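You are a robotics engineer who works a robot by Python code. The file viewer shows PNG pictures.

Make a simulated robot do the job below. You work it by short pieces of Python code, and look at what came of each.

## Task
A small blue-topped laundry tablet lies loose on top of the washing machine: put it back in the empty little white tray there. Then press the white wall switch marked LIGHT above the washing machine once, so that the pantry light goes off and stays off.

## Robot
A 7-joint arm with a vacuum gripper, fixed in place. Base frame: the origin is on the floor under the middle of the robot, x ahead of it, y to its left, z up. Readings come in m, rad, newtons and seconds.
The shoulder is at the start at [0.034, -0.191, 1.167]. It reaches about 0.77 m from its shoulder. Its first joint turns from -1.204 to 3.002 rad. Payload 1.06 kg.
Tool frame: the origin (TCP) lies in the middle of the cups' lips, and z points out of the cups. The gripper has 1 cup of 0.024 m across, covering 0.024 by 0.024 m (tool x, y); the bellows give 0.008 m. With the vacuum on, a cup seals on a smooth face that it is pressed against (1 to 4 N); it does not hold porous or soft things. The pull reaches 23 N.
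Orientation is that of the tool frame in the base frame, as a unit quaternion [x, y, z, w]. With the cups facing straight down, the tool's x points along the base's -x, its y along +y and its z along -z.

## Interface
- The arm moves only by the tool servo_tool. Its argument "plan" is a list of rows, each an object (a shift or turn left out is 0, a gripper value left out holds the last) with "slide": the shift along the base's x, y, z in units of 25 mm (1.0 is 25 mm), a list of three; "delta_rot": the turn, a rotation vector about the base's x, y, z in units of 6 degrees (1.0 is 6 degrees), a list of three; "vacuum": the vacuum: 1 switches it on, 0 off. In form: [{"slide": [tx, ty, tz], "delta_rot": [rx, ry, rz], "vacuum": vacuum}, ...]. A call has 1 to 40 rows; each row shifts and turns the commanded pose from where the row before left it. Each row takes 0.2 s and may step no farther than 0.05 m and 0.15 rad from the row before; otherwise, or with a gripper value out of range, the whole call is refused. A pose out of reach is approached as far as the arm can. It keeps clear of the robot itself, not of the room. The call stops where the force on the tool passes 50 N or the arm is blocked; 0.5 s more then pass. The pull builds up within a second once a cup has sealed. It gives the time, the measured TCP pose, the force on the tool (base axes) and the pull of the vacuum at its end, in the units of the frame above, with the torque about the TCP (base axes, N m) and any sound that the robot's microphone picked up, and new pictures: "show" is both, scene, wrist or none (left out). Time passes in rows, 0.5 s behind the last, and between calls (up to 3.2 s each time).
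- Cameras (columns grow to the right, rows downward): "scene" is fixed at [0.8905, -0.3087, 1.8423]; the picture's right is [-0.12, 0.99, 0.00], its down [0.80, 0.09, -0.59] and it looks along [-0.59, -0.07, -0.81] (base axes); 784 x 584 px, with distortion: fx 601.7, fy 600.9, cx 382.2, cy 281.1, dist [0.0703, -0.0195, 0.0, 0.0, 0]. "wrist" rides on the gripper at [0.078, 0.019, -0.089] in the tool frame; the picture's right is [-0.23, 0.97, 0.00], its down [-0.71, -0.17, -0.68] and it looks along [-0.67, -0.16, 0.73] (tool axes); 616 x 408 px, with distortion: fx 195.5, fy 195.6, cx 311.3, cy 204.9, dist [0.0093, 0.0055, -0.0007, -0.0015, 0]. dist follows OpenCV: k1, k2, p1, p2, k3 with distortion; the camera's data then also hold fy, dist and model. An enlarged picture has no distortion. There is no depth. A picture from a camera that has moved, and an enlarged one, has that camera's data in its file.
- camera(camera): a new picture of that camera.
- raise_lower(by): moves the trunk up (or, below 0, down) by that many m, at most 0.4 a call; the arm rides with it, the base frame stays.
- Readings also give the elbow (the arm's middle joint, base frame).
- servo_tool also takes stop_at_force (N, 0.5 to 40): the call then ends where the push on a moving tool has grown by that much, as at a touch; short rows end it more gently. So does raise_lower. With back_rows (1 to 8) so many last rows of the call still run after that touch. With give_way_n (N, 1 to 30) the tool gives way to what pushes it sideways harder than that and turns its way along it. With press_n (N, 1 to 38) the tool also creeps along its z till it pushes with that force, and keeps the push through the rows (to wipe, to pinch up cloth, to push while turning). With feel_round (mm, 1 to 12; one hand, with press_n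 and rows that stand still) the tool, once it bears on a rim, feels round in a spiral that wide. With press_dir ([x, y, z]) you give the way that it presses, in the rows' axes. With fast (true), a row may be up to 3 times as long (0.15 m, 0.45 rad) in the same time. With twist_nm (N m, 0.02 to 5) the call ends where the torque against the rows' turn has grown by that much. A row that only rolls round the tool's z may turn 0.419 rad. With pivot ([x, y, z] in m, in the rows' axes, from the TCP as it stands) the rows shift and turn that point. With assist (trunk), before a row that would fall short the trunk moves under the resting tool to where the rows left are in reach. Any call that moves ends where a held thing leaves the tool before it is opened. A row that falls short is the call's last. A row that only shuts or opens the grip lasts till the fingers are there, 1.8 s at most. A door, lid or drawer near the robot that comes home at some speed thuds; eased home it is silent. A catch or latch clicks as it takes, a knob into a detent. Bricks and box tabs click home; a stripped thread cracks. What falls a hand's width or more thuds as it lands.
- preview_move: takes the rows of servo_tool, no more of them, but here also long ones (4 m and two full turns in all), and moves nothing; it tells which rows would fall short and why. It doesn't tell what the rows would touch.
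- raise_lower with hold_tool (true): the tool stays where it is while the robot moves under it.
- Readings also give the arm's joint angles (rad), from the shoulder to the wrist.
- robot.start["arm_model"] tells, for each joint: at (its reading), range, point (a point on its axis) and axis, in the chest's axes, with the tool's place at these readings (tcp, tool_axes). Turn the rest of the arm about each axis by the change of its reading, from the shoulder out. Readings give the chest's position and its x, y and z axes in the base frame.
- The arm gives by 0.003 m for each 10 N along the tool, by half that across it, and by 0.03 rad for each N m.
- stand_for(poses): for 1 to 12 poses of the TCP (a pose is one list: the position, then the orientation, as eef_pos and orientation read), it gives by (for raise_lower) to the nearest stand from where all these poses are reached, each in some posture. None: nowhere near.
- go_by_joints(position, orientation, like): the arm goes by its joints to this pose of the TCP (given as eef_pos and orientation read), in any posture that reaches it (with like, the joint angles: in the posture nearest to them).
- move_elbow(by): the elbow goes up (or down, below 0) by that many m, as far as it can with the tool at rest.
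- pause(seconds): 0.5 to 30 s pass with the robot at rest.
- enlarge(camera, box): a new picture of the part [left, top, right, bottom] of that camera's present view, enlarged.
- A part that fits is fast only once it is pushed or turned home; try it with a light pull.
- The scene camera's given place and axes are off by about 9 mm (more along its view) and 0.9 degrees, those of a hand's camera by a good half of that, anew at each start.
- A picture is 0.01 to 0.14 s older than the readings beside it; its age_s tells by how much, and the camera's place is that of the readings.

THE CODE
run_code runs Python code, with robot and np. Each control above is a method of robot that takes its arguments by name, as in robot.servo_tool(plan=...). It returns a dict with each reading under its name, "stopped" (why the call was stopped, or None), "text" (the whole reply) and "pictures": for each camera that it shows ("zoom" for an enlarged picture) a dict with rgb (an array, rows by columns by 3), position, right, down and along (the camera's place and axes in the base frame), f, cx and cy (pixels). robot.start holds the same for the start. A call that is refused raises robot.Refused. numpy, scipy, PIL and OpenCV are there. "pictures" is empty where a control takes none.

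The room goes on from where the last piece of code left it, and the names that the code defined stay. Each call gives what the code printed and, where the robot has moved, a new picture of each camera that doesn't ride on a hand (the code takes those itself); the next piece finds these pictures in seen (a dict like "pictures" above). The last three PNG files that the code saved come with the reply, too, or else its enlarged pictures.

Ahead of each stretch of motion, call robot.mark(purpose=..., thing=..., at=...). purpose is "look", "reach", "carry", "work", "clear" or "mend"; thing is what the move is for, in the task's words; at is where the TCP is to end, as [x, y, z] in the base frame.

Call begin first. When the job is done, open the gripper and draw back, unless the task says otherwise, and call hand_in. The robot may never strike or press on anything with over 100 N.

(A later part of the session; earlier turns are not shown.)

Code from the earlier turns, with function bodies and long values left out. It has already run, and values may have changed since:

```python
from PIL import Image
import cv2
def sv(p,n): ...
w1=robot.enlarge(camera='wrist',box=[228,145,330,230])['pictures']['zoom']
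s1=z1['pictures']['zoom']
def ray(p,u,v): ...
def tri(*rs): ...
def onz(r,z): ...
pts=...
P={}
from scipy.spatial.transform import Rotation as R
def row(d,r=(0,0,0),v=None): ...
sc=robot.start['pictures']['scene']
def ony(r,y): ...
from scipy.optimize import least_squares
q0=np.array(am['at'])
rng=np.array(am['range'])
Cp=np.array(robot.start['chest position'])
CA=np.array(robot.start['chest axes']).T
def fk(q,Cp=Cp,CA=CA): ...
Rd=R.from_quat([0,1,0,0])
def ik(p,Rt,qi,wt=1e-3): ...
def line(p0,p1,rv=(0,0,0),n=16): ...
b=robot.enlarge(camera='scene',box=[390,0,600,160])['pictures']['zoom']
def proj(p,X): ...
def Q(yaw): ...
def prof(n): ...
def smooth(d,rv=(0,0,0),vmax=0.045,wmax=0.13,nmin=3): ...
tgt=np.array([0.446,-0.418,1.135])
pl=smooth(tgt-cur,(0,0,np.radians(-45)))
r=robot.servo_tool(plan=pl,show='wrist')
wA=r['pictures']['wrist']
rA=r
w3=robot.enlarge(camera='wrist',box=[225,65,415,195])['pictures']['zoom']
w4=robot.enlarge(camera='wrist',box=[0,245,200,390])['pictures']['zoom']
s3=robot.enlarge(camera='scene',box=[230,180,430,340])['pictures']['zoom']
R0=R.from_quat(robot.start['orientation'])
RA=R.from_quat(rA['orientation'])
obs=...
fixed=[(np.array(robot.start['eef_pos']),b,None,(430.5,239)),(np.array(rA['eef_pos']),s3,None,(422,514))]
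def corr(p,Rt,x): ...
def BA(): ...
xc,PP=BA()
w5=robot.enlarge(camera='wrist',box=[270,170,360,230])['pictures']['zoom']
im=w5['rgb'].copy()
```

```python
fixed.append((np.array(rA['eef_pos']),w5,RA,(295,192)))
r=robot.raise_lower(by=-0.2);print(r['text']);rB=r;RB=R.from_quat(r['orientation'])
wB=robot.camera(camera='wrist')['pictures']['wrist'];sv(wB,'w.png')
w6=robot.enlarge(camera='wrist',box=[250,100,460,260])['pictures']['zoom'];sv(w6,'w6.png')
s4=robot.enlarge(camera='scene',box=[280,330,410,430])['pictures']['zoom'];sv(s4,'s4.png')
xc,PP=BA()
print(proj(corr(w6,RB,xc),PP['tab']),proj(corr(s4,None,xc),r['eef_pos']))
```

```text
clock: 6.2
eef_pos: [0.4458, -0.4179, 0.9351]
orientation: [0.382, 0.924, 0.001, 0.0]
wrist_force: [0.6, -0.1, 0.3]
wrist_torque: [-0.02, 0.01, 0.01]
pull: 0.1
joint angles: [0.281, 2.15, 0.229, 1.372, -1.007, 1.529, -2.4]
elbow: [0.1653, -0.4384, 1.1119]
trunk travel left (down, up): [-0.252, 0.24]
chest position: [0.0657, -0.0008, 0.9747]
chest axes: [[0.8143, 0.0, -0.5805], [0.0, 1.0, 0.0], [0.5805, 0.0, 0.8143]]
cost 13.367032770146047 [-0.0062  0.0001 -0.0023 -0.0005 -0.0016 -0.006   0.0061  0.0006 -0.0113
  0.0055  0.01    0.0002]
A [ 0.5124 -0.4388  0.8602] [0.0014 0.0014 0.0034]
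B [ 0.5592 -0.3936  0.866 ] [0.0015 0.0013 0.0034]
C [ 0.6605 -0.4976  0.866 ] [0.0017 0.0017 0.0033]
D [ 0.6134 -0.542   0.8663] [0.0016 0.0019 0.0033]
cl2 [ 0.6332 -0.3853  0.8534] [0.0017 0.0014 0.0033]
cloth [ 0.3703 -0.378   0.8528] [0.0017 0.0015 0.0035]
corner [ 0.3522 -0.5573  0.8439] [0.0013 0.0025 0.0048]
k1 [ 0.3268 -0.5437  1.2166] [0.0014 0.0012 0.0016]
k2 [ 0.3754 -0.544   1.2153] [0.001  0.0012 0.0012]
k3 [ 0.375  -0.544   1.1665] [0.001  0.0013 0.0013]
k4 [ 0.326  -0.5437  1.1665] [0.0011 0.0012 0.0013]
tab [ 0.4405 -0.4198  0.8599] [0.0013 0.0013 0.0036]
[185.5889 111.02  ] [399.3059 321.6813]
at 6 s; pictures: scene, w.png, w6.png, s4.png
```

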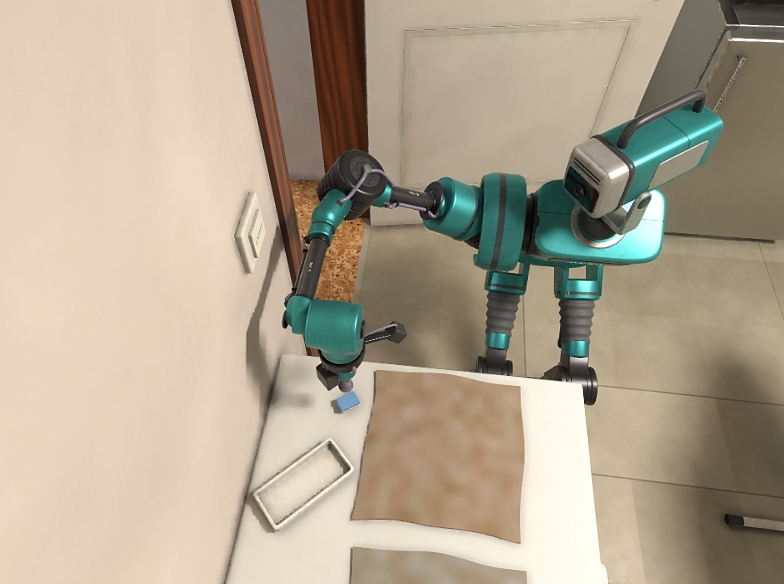

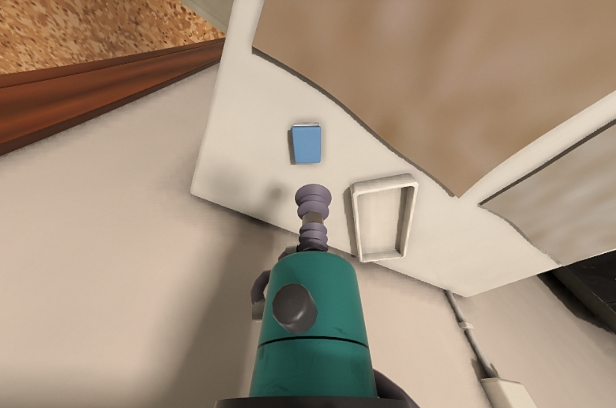

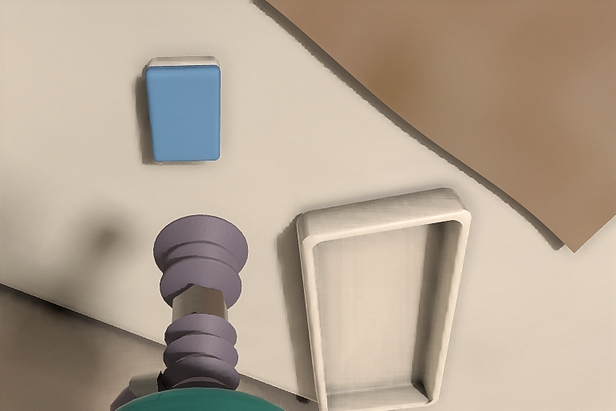

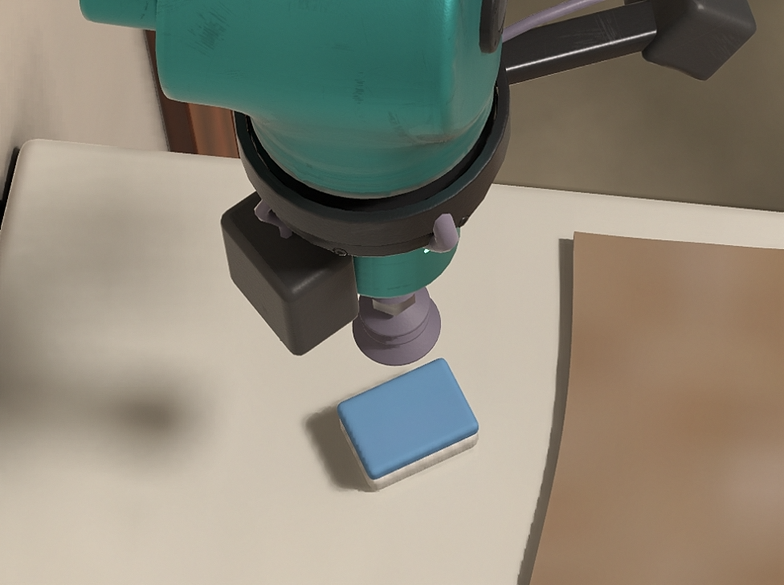

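```python
obs+=[('t1',s4,None,(336,403)),('t2',s4,None,(445,356)),('t3',s4,None,(481,426)),('t4',s4,None,(371,476)),
('t2',w6,RB,(145,68)),('t3',w6,RB,(221,67)),('t4',w6,RB,(220,160)),('t1',w6,RB,(154,161)),
('t2',w3,RA,(249,42)),('t3',w3,RA,(299.5,41)),('t4',w3,RA,(299.5,118)),('t1',w3,RA,(252,119)),
('A',w6,RB,(305,237)),('B',w6,RB,(467,213)),('cl2',w6,RB,(574,252)),('cloth',s4,None,(574,232))]
fixed.append((np.array(rB['eef_pos']),s4,None,(396.5,326)))
xc,PP=BA()
T=np.array([PP['t%d'%i] for i in (1,2,3,4)]);tc=T.mean(0);print(tc,np.linalg.norm(T-np.roll(T,1,0),axis=1))
e0=(PP['A']+PP['B'])/2;e1=(PP['C']+PP['D'])/2;u=(e1-e0);u[2]=0;print(np.linalg.norm(u));u/=np.linalg.norm(u)
tl=(T[0]+T[3]-T[1]-T[2]);print('tray dir',np.degrees(np.arctan2(u[1],u[0])),'tab dir',np.degrees(np.arctan2(tl[1],tl[0])))
cur=np.array(rB['eef_pos'])
for s in (0.04,0.05,0.06,0.07):
    pp=e0+u*s;pp[2]=0.862
    W=[cur,tc,tc+[0,0,0.05],pp+[0,0,0.05],pp]
    print(s,pp,robot.preview_move(plan=[row(b_-a_) for a_,b_ in zip(W,W[1:])])['text'])
```

```text
cost 17.9427534709674 [-0.0048 -0.0011 -0.0058  0.      0.0026 -0.0071  0.0066  0.0012 -0.0113
  0.0064  0.0072  0.0001]
A [ 0.5122 -0.4383  0.867 ] [0.001  0.0011 0.0017]
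B [ 0.5585 -0.3932  0.87  ] [0.0012 0.001  0.0015]
C [ 0.6592 -0.4966  0.8697] [0.0013 0.0014 0.0023]
D [ 0.6123 -0.5407  0.8701] [0.0012 0.0015 0.0024]
cl2 [ 0.632  -0.3854  0.8572] [0.0013 0.0011 0.0015]
cloth [ 0.3699 -0.3776  0.8568] [0.0015 0.0011 0.0026]
corner [ 0.353  -0.5567  0.8461] [0.0012 0.0025 0.0045]
k1 [ 0.3271 -0.5433  1.2174] [0.0013 0.0011 0.0015]
k2 [ 0.3754 -0.5437  1.2158] [0.0009 0.0011 0.0011]
k3 [ 0.3751 -0.5436  1.167 ] [0.0008 0.0012 0.0012]
k4 [ 0.326  -0.5433  1.1669] [0.001  0.0011 0.0012]
t1 [ 0.4393 -0.4409  0.8664] [0.0008 0.0011 0.002 ]
t2 [ 0.4201 -0.4109  0.8661] [0.0008 0.001  0.0024]
t3 [ 0.4416 -0.3972  0.8664] [0.0009 0.0009 0.0022]
t4 [ 0.4609 -0.4272  0.8661] [0.0009 0.001  0.0019]
tab [ 0.4405 -0.4192  0.864 ] [0.0011 0.0011 0.0025]
[ 0.4405 -0.419   0.8662] [0.0255 0.0356 0.0255 0.0357]
0.14379393230476106
tray dir -45.70756760285579 tab dir -57.291513923519176
0.04 [ 0.5633 -0.4444  0.862 ] every row is in reach
0.05 [ 0.5702 -0.4516  0.862 ] every row is in reach
0.06 [ 0.5772 -0.4587  0.862 ] every row is in reach
0.07 [ 0.5842 -0.4659  0.862 ] every row is in reach
at 6 s; pictures: scene
```

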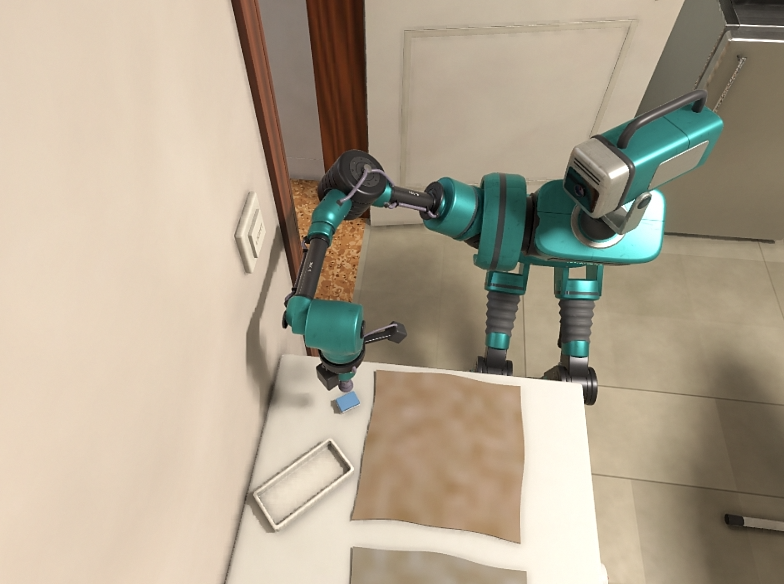

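```python
robot.mark(purpose='reach',thing='laundry tablet',at=[0.4405,-0.419,0.864])
pl=smooth(np.array([tc[0],tc[1],0.876])-cur,vmax=0.025)
r=robot.servo_tool(plan=pl);print(r['eef_pos'],r['wrist_force'])
pl=[row((0,0,-0.002),v=1) for i in range(11)]
r=robot.servo_tool(plan=pl,stop_at_force=2.5,show='wrist');print(r['text']);rC=r
sv(r['pictures']['wrist'],'w.png')
sv(robot.enlarge(camera='wrist',box=[255,155,375,245])['pictures']['zoom'],'w7.png')
```

```text
[0.44, -0.42, 0.876] [-0.4, -0.1, -0.5]
clock: 9.5
eef_pos: [0.4414, -0.4193, 0.8643]
orientation: [0.382, 0.924, 0.001, 0.0]
wrist_force: [-1.1, -0.7, -0.2]
wrist_torque: [0.01, -0.01, -0.01]
pull: 23.3
joint angles: [0.227, 2.061, 0.182, 1.482, -1.089, 1.379, -2.347]
elbow: [0.1676, -0.4549, 1.0873]
joints allow a turn about the tool's z of: [5.76, -0.698]
trunk travel left (down, up): [-0.253, 0.24]
chest position: [0.0657, -0.0008, 0.9747]
chest axes: [[0.8143, 0.0, -0.5804], [0.0, 1.0, 0.0], [0.5804, 0.0, 0.8143]]
stopped in row 8: the force on the tool changed by as much as was asked; the commanded pose now lies on the row's line, as far along as the tool got
at 10 s; pictures: scene, w.png, w7.png
```

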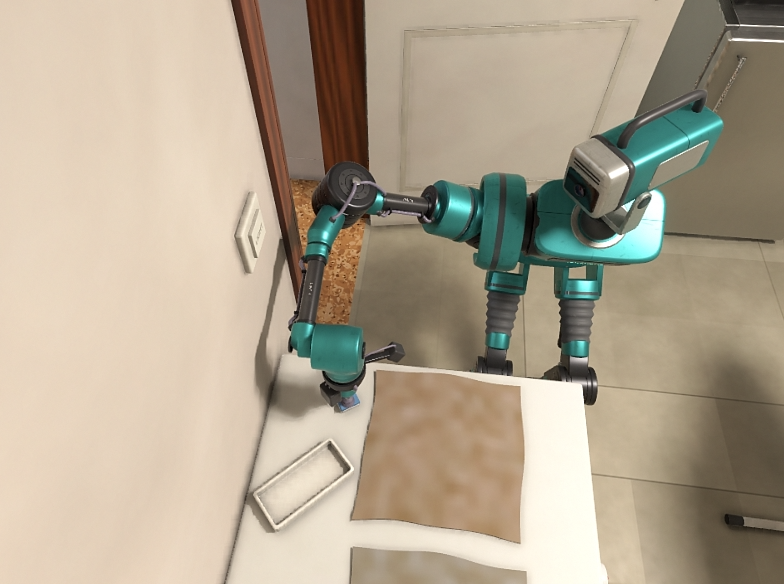

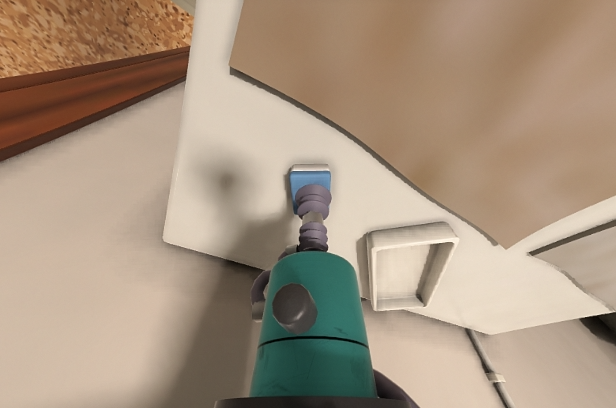

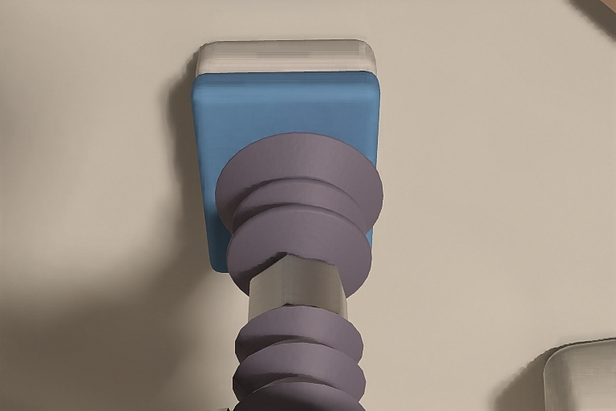

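```python
from math import comb
def bez(Pn,t):
    n=len(Pn)-1;return sum(comb(n,i)*((1-t)**(n-i)*t**i)[:,None]*np.array(Pn[i]) for i in range(n+1))
def curve(Pn,n,rv=(0,0,0),r0=0.0,r1=1.0):
    B=bez(Pn,np.linspace(0,1,400));L=np.r_[0,np.cumsum(np.linalg.norm(np.diff(B,axis=0),axis=1))]
    s=prof(n);X=np.array([np.interp(s*L[-1],L,B[:,k]) for k in range(3)]).T
    a=np.clip((s-r0)/(r1-r0),0,1)
    return [row(d,np.array(rv)*da) for d,da in zip(np.diff(X,axis=0),np.diff(a))],X
cur=np.array(rC['eef_pos']);pp=e0+u*0.048;pp[2]=0.878
up=np.array([0,0,1.])
pl,X=curve([cur,cur+up*0.06,cur+up*0.075,pp+up*0.062,pp+up*0.05,pp],14,(0,0,np.radians(11)),0.15,0.8)
print(X);pv=robot.preview_move(plan=pl)['text'];print(pv)
if pv.startswith('every'):
    robot.mark(purpose='carry',thing='laundry tablet',at=[float(pp[0]),float(pp[1]),0.868])
    r=robot.servo_tool(plan=pl);print(r['text'])
    if r['stopped'] is None and r['pull']>15:
        r=robot.servo_tool(plan=[row((0,0,-0.002)) for i in range(9)],stop_at_force=2.5,show='wrist');print(r['text']);rD=r
        sv(r['pictures']['wrist'],'w.png')
        sv(robot.enlarge(camera='wrist',box=[215,115,415,275])['pictures']['zoom'],'w7.png')
```

```text
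[[ 0.4414 -0.4193  0.8643]
 [ 0.4414 -0.4193  0.8674]
 [ 0.4415 -0.4193  0.876 ]
 [ 0.4424 -0.4195  0.8891]
 [ 0.4469 -0.4206  0.9052]
 [ 0.4597 -0.4237  0.9194]
 [ 0.479  -0.4284  0.9275]
 [ 0.5004 -0.4336  0.9309]
 [ 0.5222 -0.4388  0.9307]
 [ 0.5426 -0.4438  0.9266]
 [ 0.5591 -0.4478  0.9172]
 [ 0.5671 -0.4497  0.9027]
 [ 0.5687 -0.4501  0.8896]
 [ 0.5688 -0.4501  0.8811]
 [ 0.5688 -0.4501  0.878 ]]
every row is in reach
clock: 12.7
eef_pos: [0.5689, -0.4488, 0.8783]
orientation: [0.294, 0.956, -0.001, -0.002]
wrist_force: [0.3, 0.2, -0.2]
wrist_torque: [0.02, 0.03, 0.02]
pull: 23.1
joint angles: [-0.398, 2.407, 0.398, 0.648, -0.719, 1.492, -2.915]
elbow: [0.2928, -0.3854, 1.06]
joints allow a turn about the tool's z of: [5.934, 0.0]
trunk travel left (down, up): [-0.253, 0.24]
chest position: [0.0658, -0.0008, 0.9747]
chest axes: [[0.8143, 0.0, -0.5805], [0.0, 1.0, 0.0], [0.5805, 0.0, 0.8143]]
clock: 14.5
eef_pos: [0.567, -0.4494, 0.8702]
orientation: [0.294, 0.956, -0.001, -0.001]
wrist_force: [-1.0, 0.9, 0.2]
wrist_torque: [0.03, 0.0, -0.01]
pull: 22.5
joint angles: [-0.407, 2.4, 0.396, 0.661, -0.719, 1.473, -2.911]
elbow: [0.2919, -0.3888, 1.0611]
joints allow a turn about the tool's z of: [5.934, 0.0]
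trunk travel left (down, up): [-0.253, 0.24]
chest position: [0.0657, -0.0008, 0.9747]
chest axes: [[0.8143, 0.0, -0.5804], [0.0, 1.0, 0.0], [0.5804, 0.0, 0.8143]]
stopped in row 7: the force on the tool changed by as much as was asked; the commanded pose now lies on the row's line, as far along as the tool got
at 15 s; pictures: scene, w.png, w7.png
```

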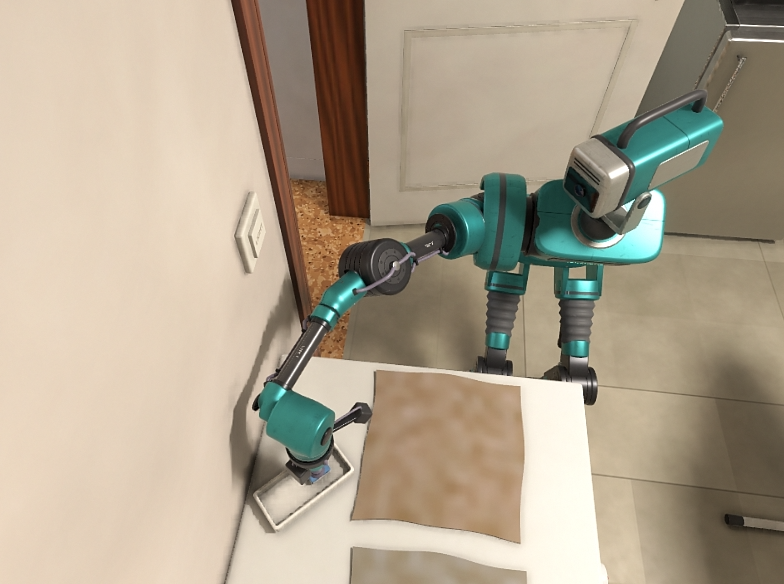

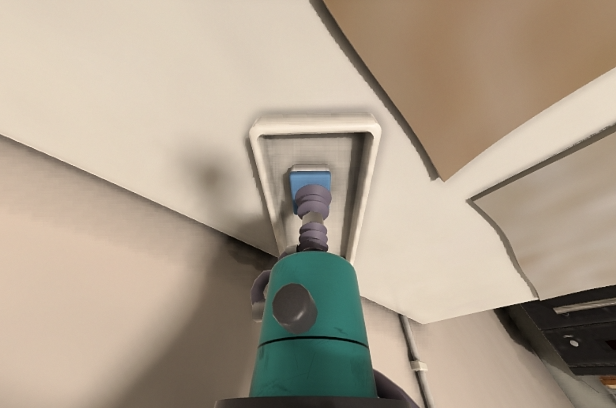

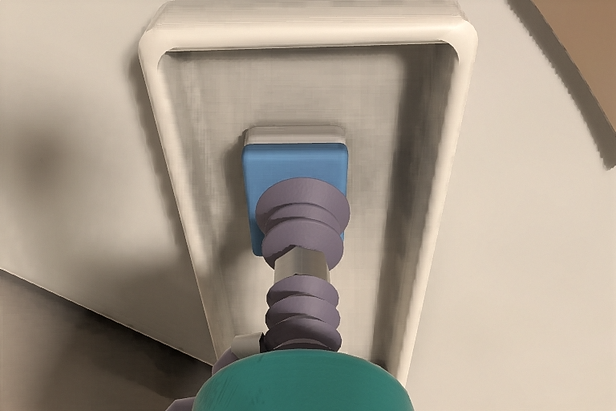

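```python
Cp2=np.array(rD['chest position']);CA2=np.array(rD['chest axes']).T
def sim(q,pl,Cp_,CA_,pr=True):
    q=np.array(q,float);p,Rm,_=fk(q,Cp_,CA_);Rt=R.from_matrix(Rm);out=[]
    for rw in pl:
        for k in range(2):
            p=p+np.array(rw['slide'])*0.0125;Rt=R.from_rotvec(np.array(rw['delta_rot'])*np.radians(3))*Rt
            qi=q.copy()
            def f(q):
                a,b_,_=fk(q,Cp_,CA_)
                return np.r_[(a-p),0.3*(R.from_matrix(b_)*Rt.inv()).as_rotvec(),1e-3*(q-qi)]
            s=least_squares(f,np.clip(qi,rng[:,0]+1e-4,rng[:,1]-1e-4),bounds=(rng[:,0],rng[:,1]));q=s.x
        js=fk(q,Cp_,CA_)[2];out.append((q,js))
        if pr:print(np.round(q,2),'el',np.round(js[3],3),'j5',np.round(js[4],3),'wr',np.round(js[5],3),'tcp',np.round(p,3),round(np.linalg.norm(s.fun[:6]),3))
    return out
print('check',sim(rC['joint angles'],pl,Cp2,CA2,False)[-1][0])
print('check',sim(rB['joint angles'],smooth(np.array(rC['eef_pos'])-rB['eef_pos']),Cp2,CA2,False)[-1][0],rC['joint angles'])
print('check',sim(q0,smooth(tgt-robot.start['eef_pos'],(0,0,np.radians(-45))),Cp,CA,False)[-1][0],rA['joint angles'])
kc=np.mean([PP['k%d'%i] for i in (1,2,3,4)],0);print(kc)
cur=np.array(rD['eef_pos']);RD=R.from_quat(rD['orientation'])
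pre=kc+[0,0.02,0]
for roll in (0,-35,-70):
    Rs=R.from_rotvec([-np.pi/2,0,0])*R.from_rotvec([0,0,np.radians(roll)])*Rd
    rv=(Rs*RD.inv()).as_rotvec()
    pl2,X=curve([cur,cur+up*0.12,pre+[0.03,0.09,0],pre],20,rv,0.08,0.92)
    print(roll,rv,robot.preview_move(plan=pl2+[row((0,-0.035,0))])['text'])
    o=sim(rD['joint angles'],pl2+[row((0,-0.035,0))],Cp2,CA2)
```

```text
0.275 -0.354  1.231] wr [ 0.463 -0.3    1.196] tcp [ 0.443 -0.459  1.109] 0.0
[ 0.4   2.57  0.31  1.43 -1.82  1.85 -3.  ] el [ 0.165 -0.349  1.209] j5 [ 0.254 -0.35   1.238] wr [ 0.44  -0.294  1.195] tcp [ 0.424 -0.465  1.131] 0.002
[ 0.49  2.57  0.26  1.57 -1.92  1.85 -3.  ] el [ 0.142 -0.35   1.214] j5 [ 0.232 -0.347  1.24 ] wr [ 0.415 -0.293  1.186] tcp [ 0.405 -0.472  1.15 ] 0.01
[ 0.58  2.57  0.2   1.68 -2.01  1.83 -3.  ] el [ 0.121 -0.352  1.218] j5 [ 0.212 -0.347  1.24 ] wr [ 0.393 -0.297  1.176] tcp [ 0.388 -0.481  1.166] 0.018
[ 0.65  2.57  0.13  1.77 -2.1   1.8  -3.  ] el [ 0.103 -0.353  1.219] j5 [ 0.195 -0.349  1.237] wr [ 0.375 -0.307  1.166] tcp [ 0.374 -0.491  1.179] 0.024
[ 0.7   2.57  0.07  1.81 -2.15  1.76 -3.  ] el [ 0.089 -0.355  1.219] j5 [ 0.181 -0.353  1.236] wr [ 0.362 -0.32   1.161] tcp [ 0.362 -0.503  1.187] 0.029
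[ 0.73  2.57  0.03  1.81 -2.17  1.73 -3.  ] el [ 0.082 -0.356  1.218] j5 [ 0.174 -0.357  1.236] wr [ 0.356 -0.331  1.162] tcp [ 0.355 -0.514  1.191] 0.031
[ 0.75  2.57 -0.    1.81 -2.17  1.7  -3.  ] el [ 0.078 -0.357  1.218] j5 [ 0.17  -0.361  1.235] wr [ 0.353 -0.339  1.162] tcp [ 0.352 -0.522  1.192] 0.032
[ 0.75  2.57 -0.01  1.81 -2.18  1.69 -3.  ] el [ 0.077 -0.357  1.217] j5 [ 0.169 -0.362  1.235] wr [ 0.352 -0.342  1.162] tcp [ 0.351 -0.525  1.192] 0.033
[ 0.75  2.57 -0.11  1.74 -2.2   1.58 -3.  ] el [ 0.077 -0.359  1.216] j5 [ 0.167 -0.375  1.234] wr [ 0.352 -0.377  1.161] tcp [ 0.351 -0.56   1.192] 0.033
-35 [-1.5695 -0.0131 -0.0092] every row is in reach
[-0.4   2.4   0.4   0.66 -0.72  1.48 -2.91] el [ 0.292 -0.387  1.06 ] j5 [ 0.37  -0.438  1.074] wr [ 0.567 -0.451  1.056] tcp [ 0.567 -0.451  0.873] 0.0
[-0.39  2.41  0.39  0.64 -0.72  1.5  -2.92] el [ 0.292 -0.386  1.063] j5 [ 0.369 -0.437  1.079] wr [ 0.567 -0.451  1.065] tcp [ 0.566 -0.451  0.882] 0.0
[-0.37  2.41  0.39  0.63 -0.72  1.53 -2.92] el [ 0.291 -0.385  1.069] j5 [ 0.367 -0.436  1.087] wr [ 0.565 -0.451  1.079] tcp [ 0.564 -0.451  0.896] 0.0
[-0.31  2.42  0.37  0.67 -0.76  1.54 -2.9 ] el [ 0.285 -0.383  1.082] j5 [ 0.363 -0.432  1.102] wr [ 0.561 -0.442  1.096] tcp [ 0.56  -0.451  0.913] 0.0
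[-0.21  2.45  0.33  0.75 -0.84  1.53 -2.84] el [ 0.276 -0.379  1.103] j5 [ 0.356 -0.423  1.124] wr [ 0.554 -0.424  1.115] tcp [ 0.553 -0.45   0.934] 0.0
[-0.11  2.47  0.29  0.84 -0.93  1.52 -2.79] el [ 0.264 -0.373  1.124] j5 [ 0.346 -0.412  1.147] wr [ 0.544 -0.404  1.135] tcp [ 0.544 -0.45   0.958] 0.0
[-0.01  2.51  0.24  0.93 -1.02  1.52 -2.73] el [ 0.251 -0.365  1.146] j5 [ 0.335 -0.399  1.17 ] wr [ 0.531 -0.382  1.152] tcp [ 0.531 -0.45   0.982] 0.0
[ 0.08  2.55  0.2   1.03 -1.11  1.52 -2.68] el [ 0.236 -0.355  1.167] j5 [ 0.321 -0.384  1.192] wr [ 0.517 -0.361  1.168] tcp [ 0.516 -0.45   1.008] 0.0
[ 0.17  2.57  0.22  1.12 -1.26  1.56 -2.62] el [ 0.22  -0.351  1.181] j5 [ 0.306 -0.374  1.208] wr [ 0.5   -0.341  1.18 ] tcp [ 0.5   -0.451  1.034] 0.0
[ 0.24  2.57  0.26  1.21 -1.41  1.62 -2.57] el [ 0.203 -0.35   1.192] j5 [ 0.291 -0.367  1.22 ] wr [ 0.482 -0.323  1.189] tcp [ 0.482 -0.453  1.06 ] 0.0
[ 0.31  2.57  0.28  1.31 -1.55  1.67 -2.54] el [ 0.185 -0.35   1.2  ] j5 [ 0.274 -0.36   1.23 ] wr [ 0.463 -0.309  1.195] tcp [ 0.463 -0.456  1.085] 0.0
[ 0.39  2.57  0.28  1.4  -1.68  1.72 -2.53] el [ 0.168 -0.35   1.207] j5 [ 0.257 -0.354  1.237] wr [ 0.443 -0.299  1.198] tcp [ 0.443 -0.459  1.109] 0.0
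[ 0.46  2.57  0.27  1.49 -1.8   1.76 -2.52] el [ 0.15  -0.35   1.213] j5 [ 0.239 -0.35   1.242] wr [ 0.424 -0.294  1.198] tcp [ 0.424 -0.465  1.131] 0.0
[ 0.53  2.57  0.24  1.57 -1.9   1.78 -2.52] el [ 0.131 -0.351  1.217] j5 [ 0.221 -0.348  1.245] wr [ 0.405 -0.295  1.196] tcp [ 0.405 -0.472  1.15 ] 0.0
[ 0.6   2.57  0.2   1.65 -2.    1.79 -2.53] el [ 0.114 -0.352  1.219] j5 [ 0.204 -0.348  1.246] wr [ 0.388 -0.299  1.192] tcp [ 0.388 -0.481  1.166] 0.0
[ 0.67  2.57  0.15  1.71 -2.09  1.78 -2.53] el [ 0.098 -0.353  1.219] j5 [ 0.189 -0.35   1.245] wr [ 0.374 -0.308  1.187] tcp [ 0.374 -0.491  1.179] 0.0
[ 0.72  2.56  0.11  1.74 -2.14  1.75 -2.54] el [ 0.086 -0.356  1.218] j5 [ 0.176 -0.355  1.244] wr [ 0.363 -0.32   1.187] tcp [ 0.362 -0.503  1.187] 0.0
[ 0.75  2.54  0.08  1.74 -2.15  1.73 -2.57] el [ 0.077 -0.36   1.215] j5 [ 0.166 -0.361  1.243] wr [ 0.355 -0.331  1.19 ] tcp [ 0.355 -0.514  1.191] 0.0
[ 0.77  2.52  0.07  1.74 -2.18  1.72 -2.58] el [ 0.073 -0.365  1.212] j5 [ 0.162 -0.368  1.24 ] wr [ 0.352 -0.339  1.191] tcp [ 0.352 -0.522  1.192] 0.0
[ 0.78  2.52  0.06  1.74 -2.18  1.72 -2.59] el [ 0.071 -0.366  1.211] j5 [ 0.16 -0.37  1.24] wr [ 0.351 -0.342  1.191] tcp [ 0.351 -0.525  1.192] 0.0
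[ 0.79  2.47  0.01  1.67 -2.24  1.64 -2.62] el [ 0.07  -0.379  1.202] j5 [ 0.157 -0.39   1.233] wr [ 0.351 -0.377  1.191] tcp [ 0.351 -0.56   1.192] 0.0
-70 [-1.5143 -0.4916 -0.4872] every row is in reach
[-0.4   2.4   0.4   0.66 -0.72  1.48 -2.91] el [ 0.292 -0.387  1.06 ] j5 [ 0.37  -0.438  1.074] wr [ 0.567 -0.451  1.056] tcp [ 0.567 -0.451  0.873] 0.0
[-0.39  2.41  0.39  0.64 -0.72  1.5  -2.92] el [ 0.292 -0.386  1.063] j5 [ 0.369 -0.437  1.079] wr [ 0.567 -0.451  1.065] tcp [ 0.566 -0.451  0.882] 0.0
[-0.37  2.41  0.39  0.63 -0.72  1.53 -2.92] el [ 0.291 -0.385  1.069] j5 [ 0.367 -0.436  1.087] wr [ 0.565 -0.451  1.079] tcp [ 0.564 -0.451  0.896] 0.0
[-0.3   2.42  0.37  0.69 -0.77  1.52 -2.88] el [ 0.282 -0.385  1.084] j5 [ 0.36  -0.433  1.103] wr [ 0.558 -0.442  1.096] tcp [ 0.56  -0.451  0.913] 0.0
[-0.18  2.42  0.33  0.8  -0.86  1.48 -2.78] el [ 0.268 -0.384  1.106] j5 [ 0.348 -0.428  1.126] wr [ 0.546 -0.425  1.115] tcp [ 0.553 -0.45   0.934] 0.0
[-0.06  2.44  0.29  0.92 -0.95  1.44 -2.67] el [ 0.251 -0.381  1.129] j5 [ 0.334 -0.419  1.149] wr [ 0.532 -0.405  1.134] tcp [ 0.544 -0.45   0.958] 0.0
[ 0.05  2.47  0.24  1.03 -1.05  1.42 -2.56] el [ 0.234 -0.375  1.151] j5 [ 0.319 -0.408  1.173] wr [ 0.515 -0.384  1.152] tcp [ 0.531 -0.45   0.982] 0.0
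[ 0.16  2.51  0.19  1.14 -1.14  1.41 -2.45] el [ 0.216 -0.366  1.172] j5 [ 0.302 -0.393  1.195] wr [ 0.496 -0.362  1.167] tcp [ 0.516 -0.45   1.008] 0.0
[ 0.26  2.56  0.14  1.24 -1.23  1.41 -2.35] el [ 0.197 -0.355  1.191] j5 [ 0.285 -0.377  1.215] wr [ 0.477 -0.342  1.179] tcp [ 0.5   -0.451  1.034] 0.0
[ 0.34  2.57  0.17  1.32 -1.38  1.46 -2.24] el [ 0.18  -0.352  1.201] j5 [ 0.269 -0.368  1.226] wr [ 0.459 -0.324  1.188] tcp [ 0.482 -0.453  1.06 ] 0.0
[ 0.41  2.57  0.21  1.41 -1.53  1.53 -2.15] el [ 0.164 -0.352  1.208] j5 [ 0.253 -0.361  1.234] wr [ 0.44  -0.31   1.194] tcp [ 0.463 -0.456  1.085] 0.0
[ 0.47  2.57  0.22  1.49 -1.67  1.6  -2.08] el [ 0.148 -0.351  1.212] j5 [ 0.237 -0.355  1.24 ] wr [ 0.423 -0.3    1.196] tcp [ 0.443 -0.459  1.109] 0.0
[ 0.53  2.57  0.23  1.56 -1.79  1.67 -2.03] el [ 0.133 -0.351  1.216] j5 [ 0.223 -0.351  1.244] wr [ 0.407 -0.295  1.197] tcp [ 0.424 -0.465  1.131] 0.0
[ 0.58  2.57  0.22  1.62 -1.9   1.71 -1.99] el [ 0.12  -0.351  1.218] j5 [ 0.209 -0.348  1.246] wr [ 0.393 -0.295  1.195] tcp [ 0.405 -0.472  1.15 ] 0.0
[ 0.63  2.57  0.19  1.68 -2.    1.75 -1.96] el [ 0.107 -0.352  1.219] j5 [ 0.197 -0.348  1.246] wr [ 0.381 -0.299  1.192] tcp [ 0.388 -0.481  1.166] 0.0
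[ 0.68  2.57  0.15  1.72 -2.09  1.76 -1.93] el [ 0.096 -0.353  1.22 ] j5 [ 0.186 -0.35   1.245] wr [ 0.372 -0.308  1.187] tcp [ 0.374 -0.491  1.179] 0.0
[ 0.72  2.56  0.11  1.74 -2.13  1.75 -1.93] el [ 0.086 -0.355  1.219] j5 [ 0.176 -0.354  1.244] wr [ 0.363 -0.32   1.187] tcp [ 0.362 -0.503  1.187] 0.0
[ 0.75  2.55  0.08  1.74 -2.15  1.73 -1.95] el [ 0.077 -0.36   1.216] j5 [ 0.167 -0.361  1.243] wr [ 0.356 -0.331  1.191] tcp [ 0.355 -0.514  1.191] 0.0
[ 0.77  2.53  0.07  1.74 -2.17  1.72 -1.97] el [ 0.073 -0.365  1.212] j5 [ 0.162 -0.367  1.241] wr [ 0.352 -0.339  1.192] tcp [ 0.352 -0.522  1.192] 0.0
[ 0.78  2.52  0.06  1.74 -2.18  1.72 -1.98] el [ 0.071 -0.366  1.211] j5 [ 0.16  -0.369  1.24 ] wr [ 0.351 -0.342  1.192] tcp [ 0.351 -0.525  1.192] 0.0
[ 0.79  2.48  0.01  1.67 -2.23  1.64 -2.01] el [ 0.07  -0.378  1.202] j5 [ 0.157 -0.39   1.233] wr [ 0.351 -0.377  1.192] tcp [ 0.351 -0.56   1.192] 0.0
at 15 s; pictures: scene
```

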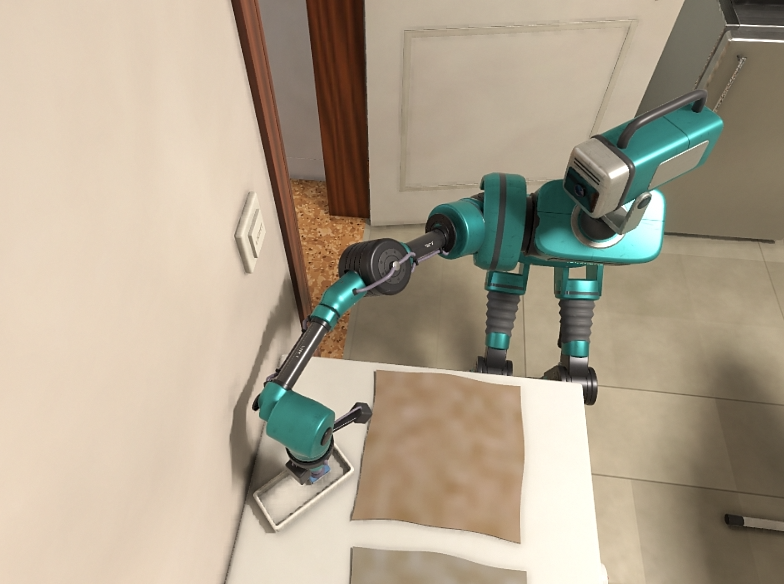

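```python
robot.mark(purpose='clear',thing='laundry tablet',at=[float(v) for v in cur])
r=robot.servo_tool(plan=[row((0,0,0),v=0)]);print(r['pull'],r['stopped'])
if r['pull']>1.5:
    r=robot.pause(seconds=0.5);print(r['pull'])
if r['pull']<1.5:
    pl2,X=curve([cur,cur+up*0.12,pre+[0.03,0.09,0],pre],22,(-np.pi/2,0,0),0.08,0.92)
    robot.mark(purpose='reach',thing='wall switch marked LIGHT',at=[float(v) for v in pre])
    r=robot.servo_tool(plan=pl2,show='wrist');print(r['text']);rE=r;RE=R.from_quat(r['orientation'])
    sv(r['pictures']['wrist'],'w.png')
    w8=robot.enlarge(camera='wrist',box=[205,95,425,265])['pictures']['zoom'];sv(w8,'w8.png')
    sv(robot.enlarge(camera='scene',box=[240,370,400,540])['pictures']['zoom'],'s5.png')
    for k in ('k1','k2','k3','k4'):print(k,proj(corr(w8,RE,xc),PP[k]))
```

```text
0.1 None
clock: 20.0
eef_pos: [0.3512, -0.5238, 1.1914]
orientation: [0.209, 0.678, -0.674, 0.209]
wrist_force: [0.4, 0.3, -0.2]
wrist_torque: [-0.03, 0.0, 0.02]
pull: 0.0
joint angles: [0.782, 2.477, 0.105, 1.742, -2.213, 1.756, -2.634]
elbow: [0.0708, -0.3731, 1.2028]
joints allow a turn about the tool's z of: [5.76, -0.349]
trunk travel left (down, up): [-0.253, 0.24]
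chest position: [0.0657, -0.0008, 0.9743]
chest axes: [[0.8142, 0.0, -0.5806], [0.0, 1.0, 0.0], [0.5806, 0.0, 0.8142]]
k1 [185.6618 214.2806]
k2 [302.0714 283.5796]
k3 [407.9745 200.4857]
k4 [288.5938  96.5455]
at 20 s; pictures: scene, w.png, w8.png, s5.png
```

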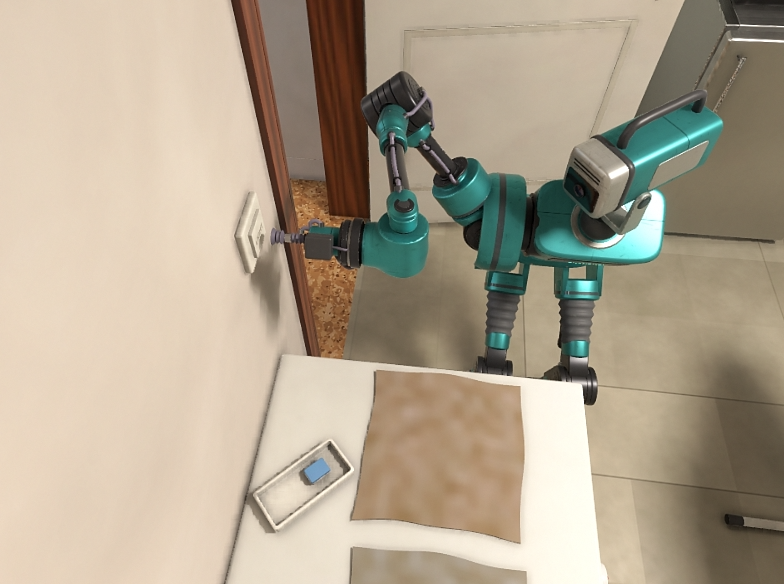

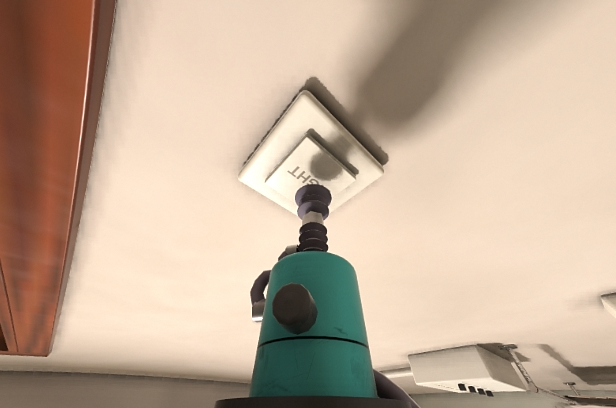

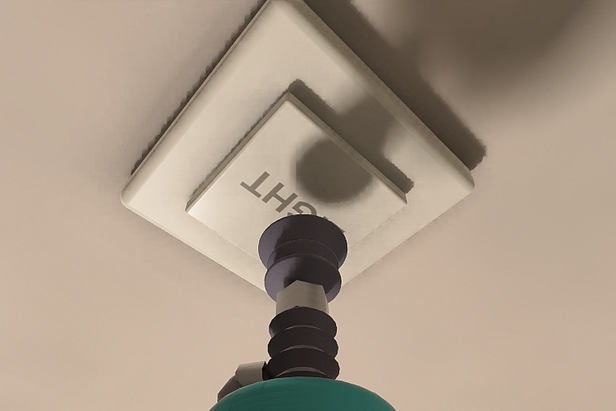

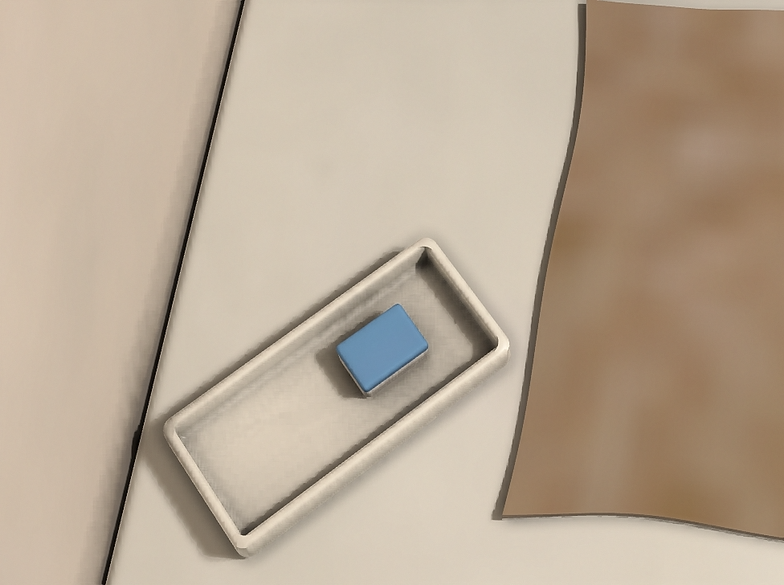

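```python
before=seen['scene']['rgb'].mean()
robot.mark(purpose='work',thing='wall switch marked LIGHT',at=[float(kc[0]),-0.548,float(kc[2])])
pl=[row((0,-0.005,0),v=0)]*3+[row((0,-0.002,0))]*12+[row((0,d,0)) for d in (0.008,0.018,0.022,0.016,0.006)]
r=robot.servo_tool(plan=pl,stop_at_force=8,back_rows=5,show='both');print(r['text']);rF=r
sv(r['pictures']['wrist'],'w.png');print(before,r['pictures']['scene']['rgb'].mean())
```

```text
clock: 24.6
eef_pos: [0.3524, -0.4822, 1.1913]
orientation: [0.205, 0.677, -0.676, 0.208]
wrist_force: [-0.3, 0.1, 0.1]
wrist_torque: [0.03, 0.0, 0.0]
pull: 0.1
joint angles: [0.75, 2.524, 0.182, 1.798, -2.155, 1.843, -2.595]
elbow: [0.076, -0.3657, 1.2115]
joints allow a turn about the tool's z of: [5.585, -0.349]
a touch in row 14; it went on from row 16
trunk travel left (down, up): [-0.253, 0.24]
chest position: [0.0658, -0.0009, 0.9746]
chest axes: [[0.8142, 0.0001, -0.5805], [0.0, 1.0, 0.0001], [0.5805, -0.0001, 0.8142]]
heard: click
160.60430644860685 59.13387615320101
at 25 s; pictures: scene, w.png
```

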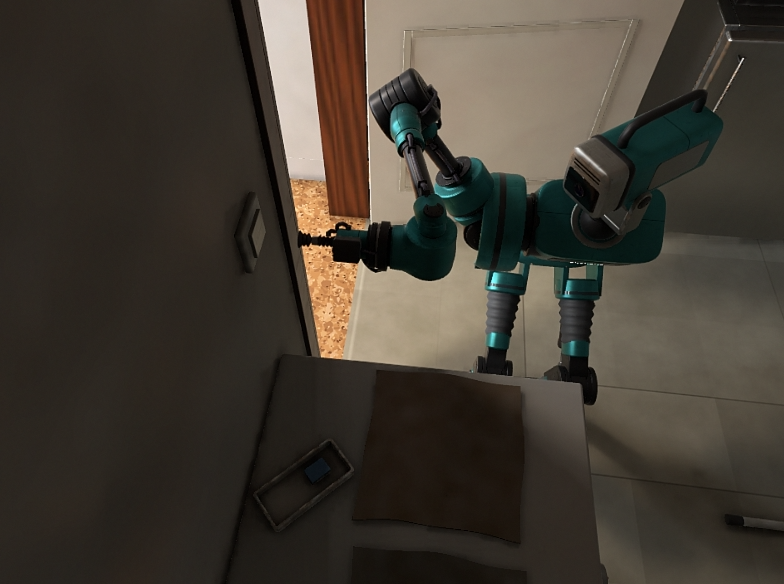

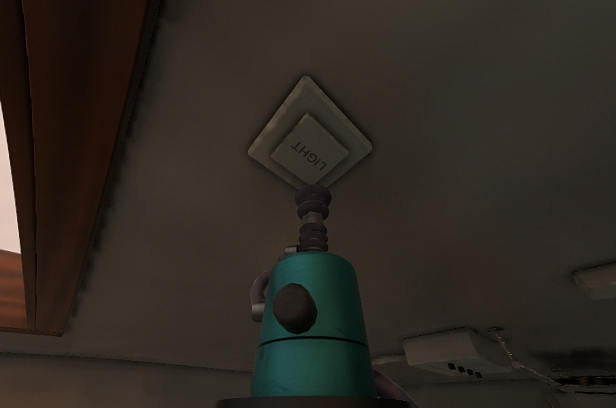

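```python
d=np.array([0.01,0.06,0]);pl=smooth(d,vmax=0.025)
pv=robot.preview_move(plan=pl)['text'];print(pv)
if pv.startswith('every'):
    robot.mark(purpose='clear',thing='wall switch marked LIGHT',at=[float(v) for v in np.array(rF['eef_pos'])+d])
    r=robot.servo_tool(plan=pl,show='scene');print(r['text'],r['pictures']['scene']['rgb'].mean())
sv(robot.enlarge(camera='scene',box=[240,370,400,540])['pictures']['zoom'],'s5.png')
```

```text
every row is in reach
clock: 26.2
eef_pos: [0.3616, -0.4254, 1.1904]
orientation: [0.204, 0.677, -0.676, 0.208]
wrist_force: [-0.5, 0.6, -0.5]
wrist_torque: [-0.01, -0.02, -0.01]
pull: 0.0
joint angles: [0.646, 2.56, 0.374, 1.815, -2.103, 2.009, -2.566]
elbow: [0.1031, -0.3467, 1.2214]
joints allow a turn about the tool's z of: [5.411, -0.349]
trunk travel left (down, up): [-0.253, 0.24]
chest position: [0.0657, -0.0008, 0.9745]
chest axes: [[0.8142, 0.0, -0.5806], [0.0, 1.0, 0.0], [0.5806, 0.0, 0.8142]] 58.02640568213587
at 26 s; pictures: scene, s5.png
```

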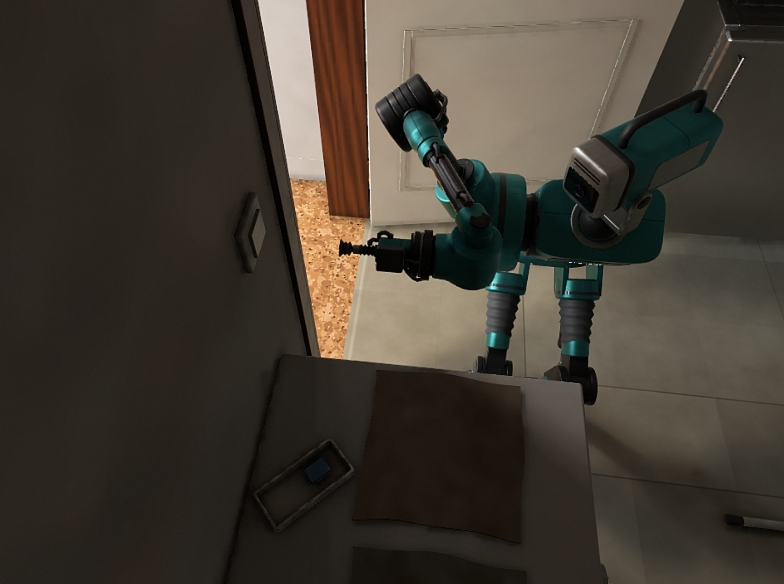

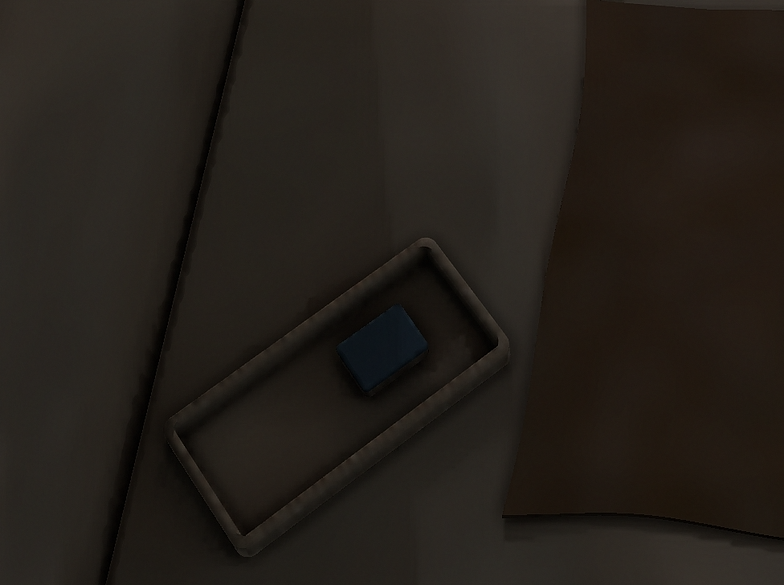

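Request:
hand_in()

```text
Handed in.
```

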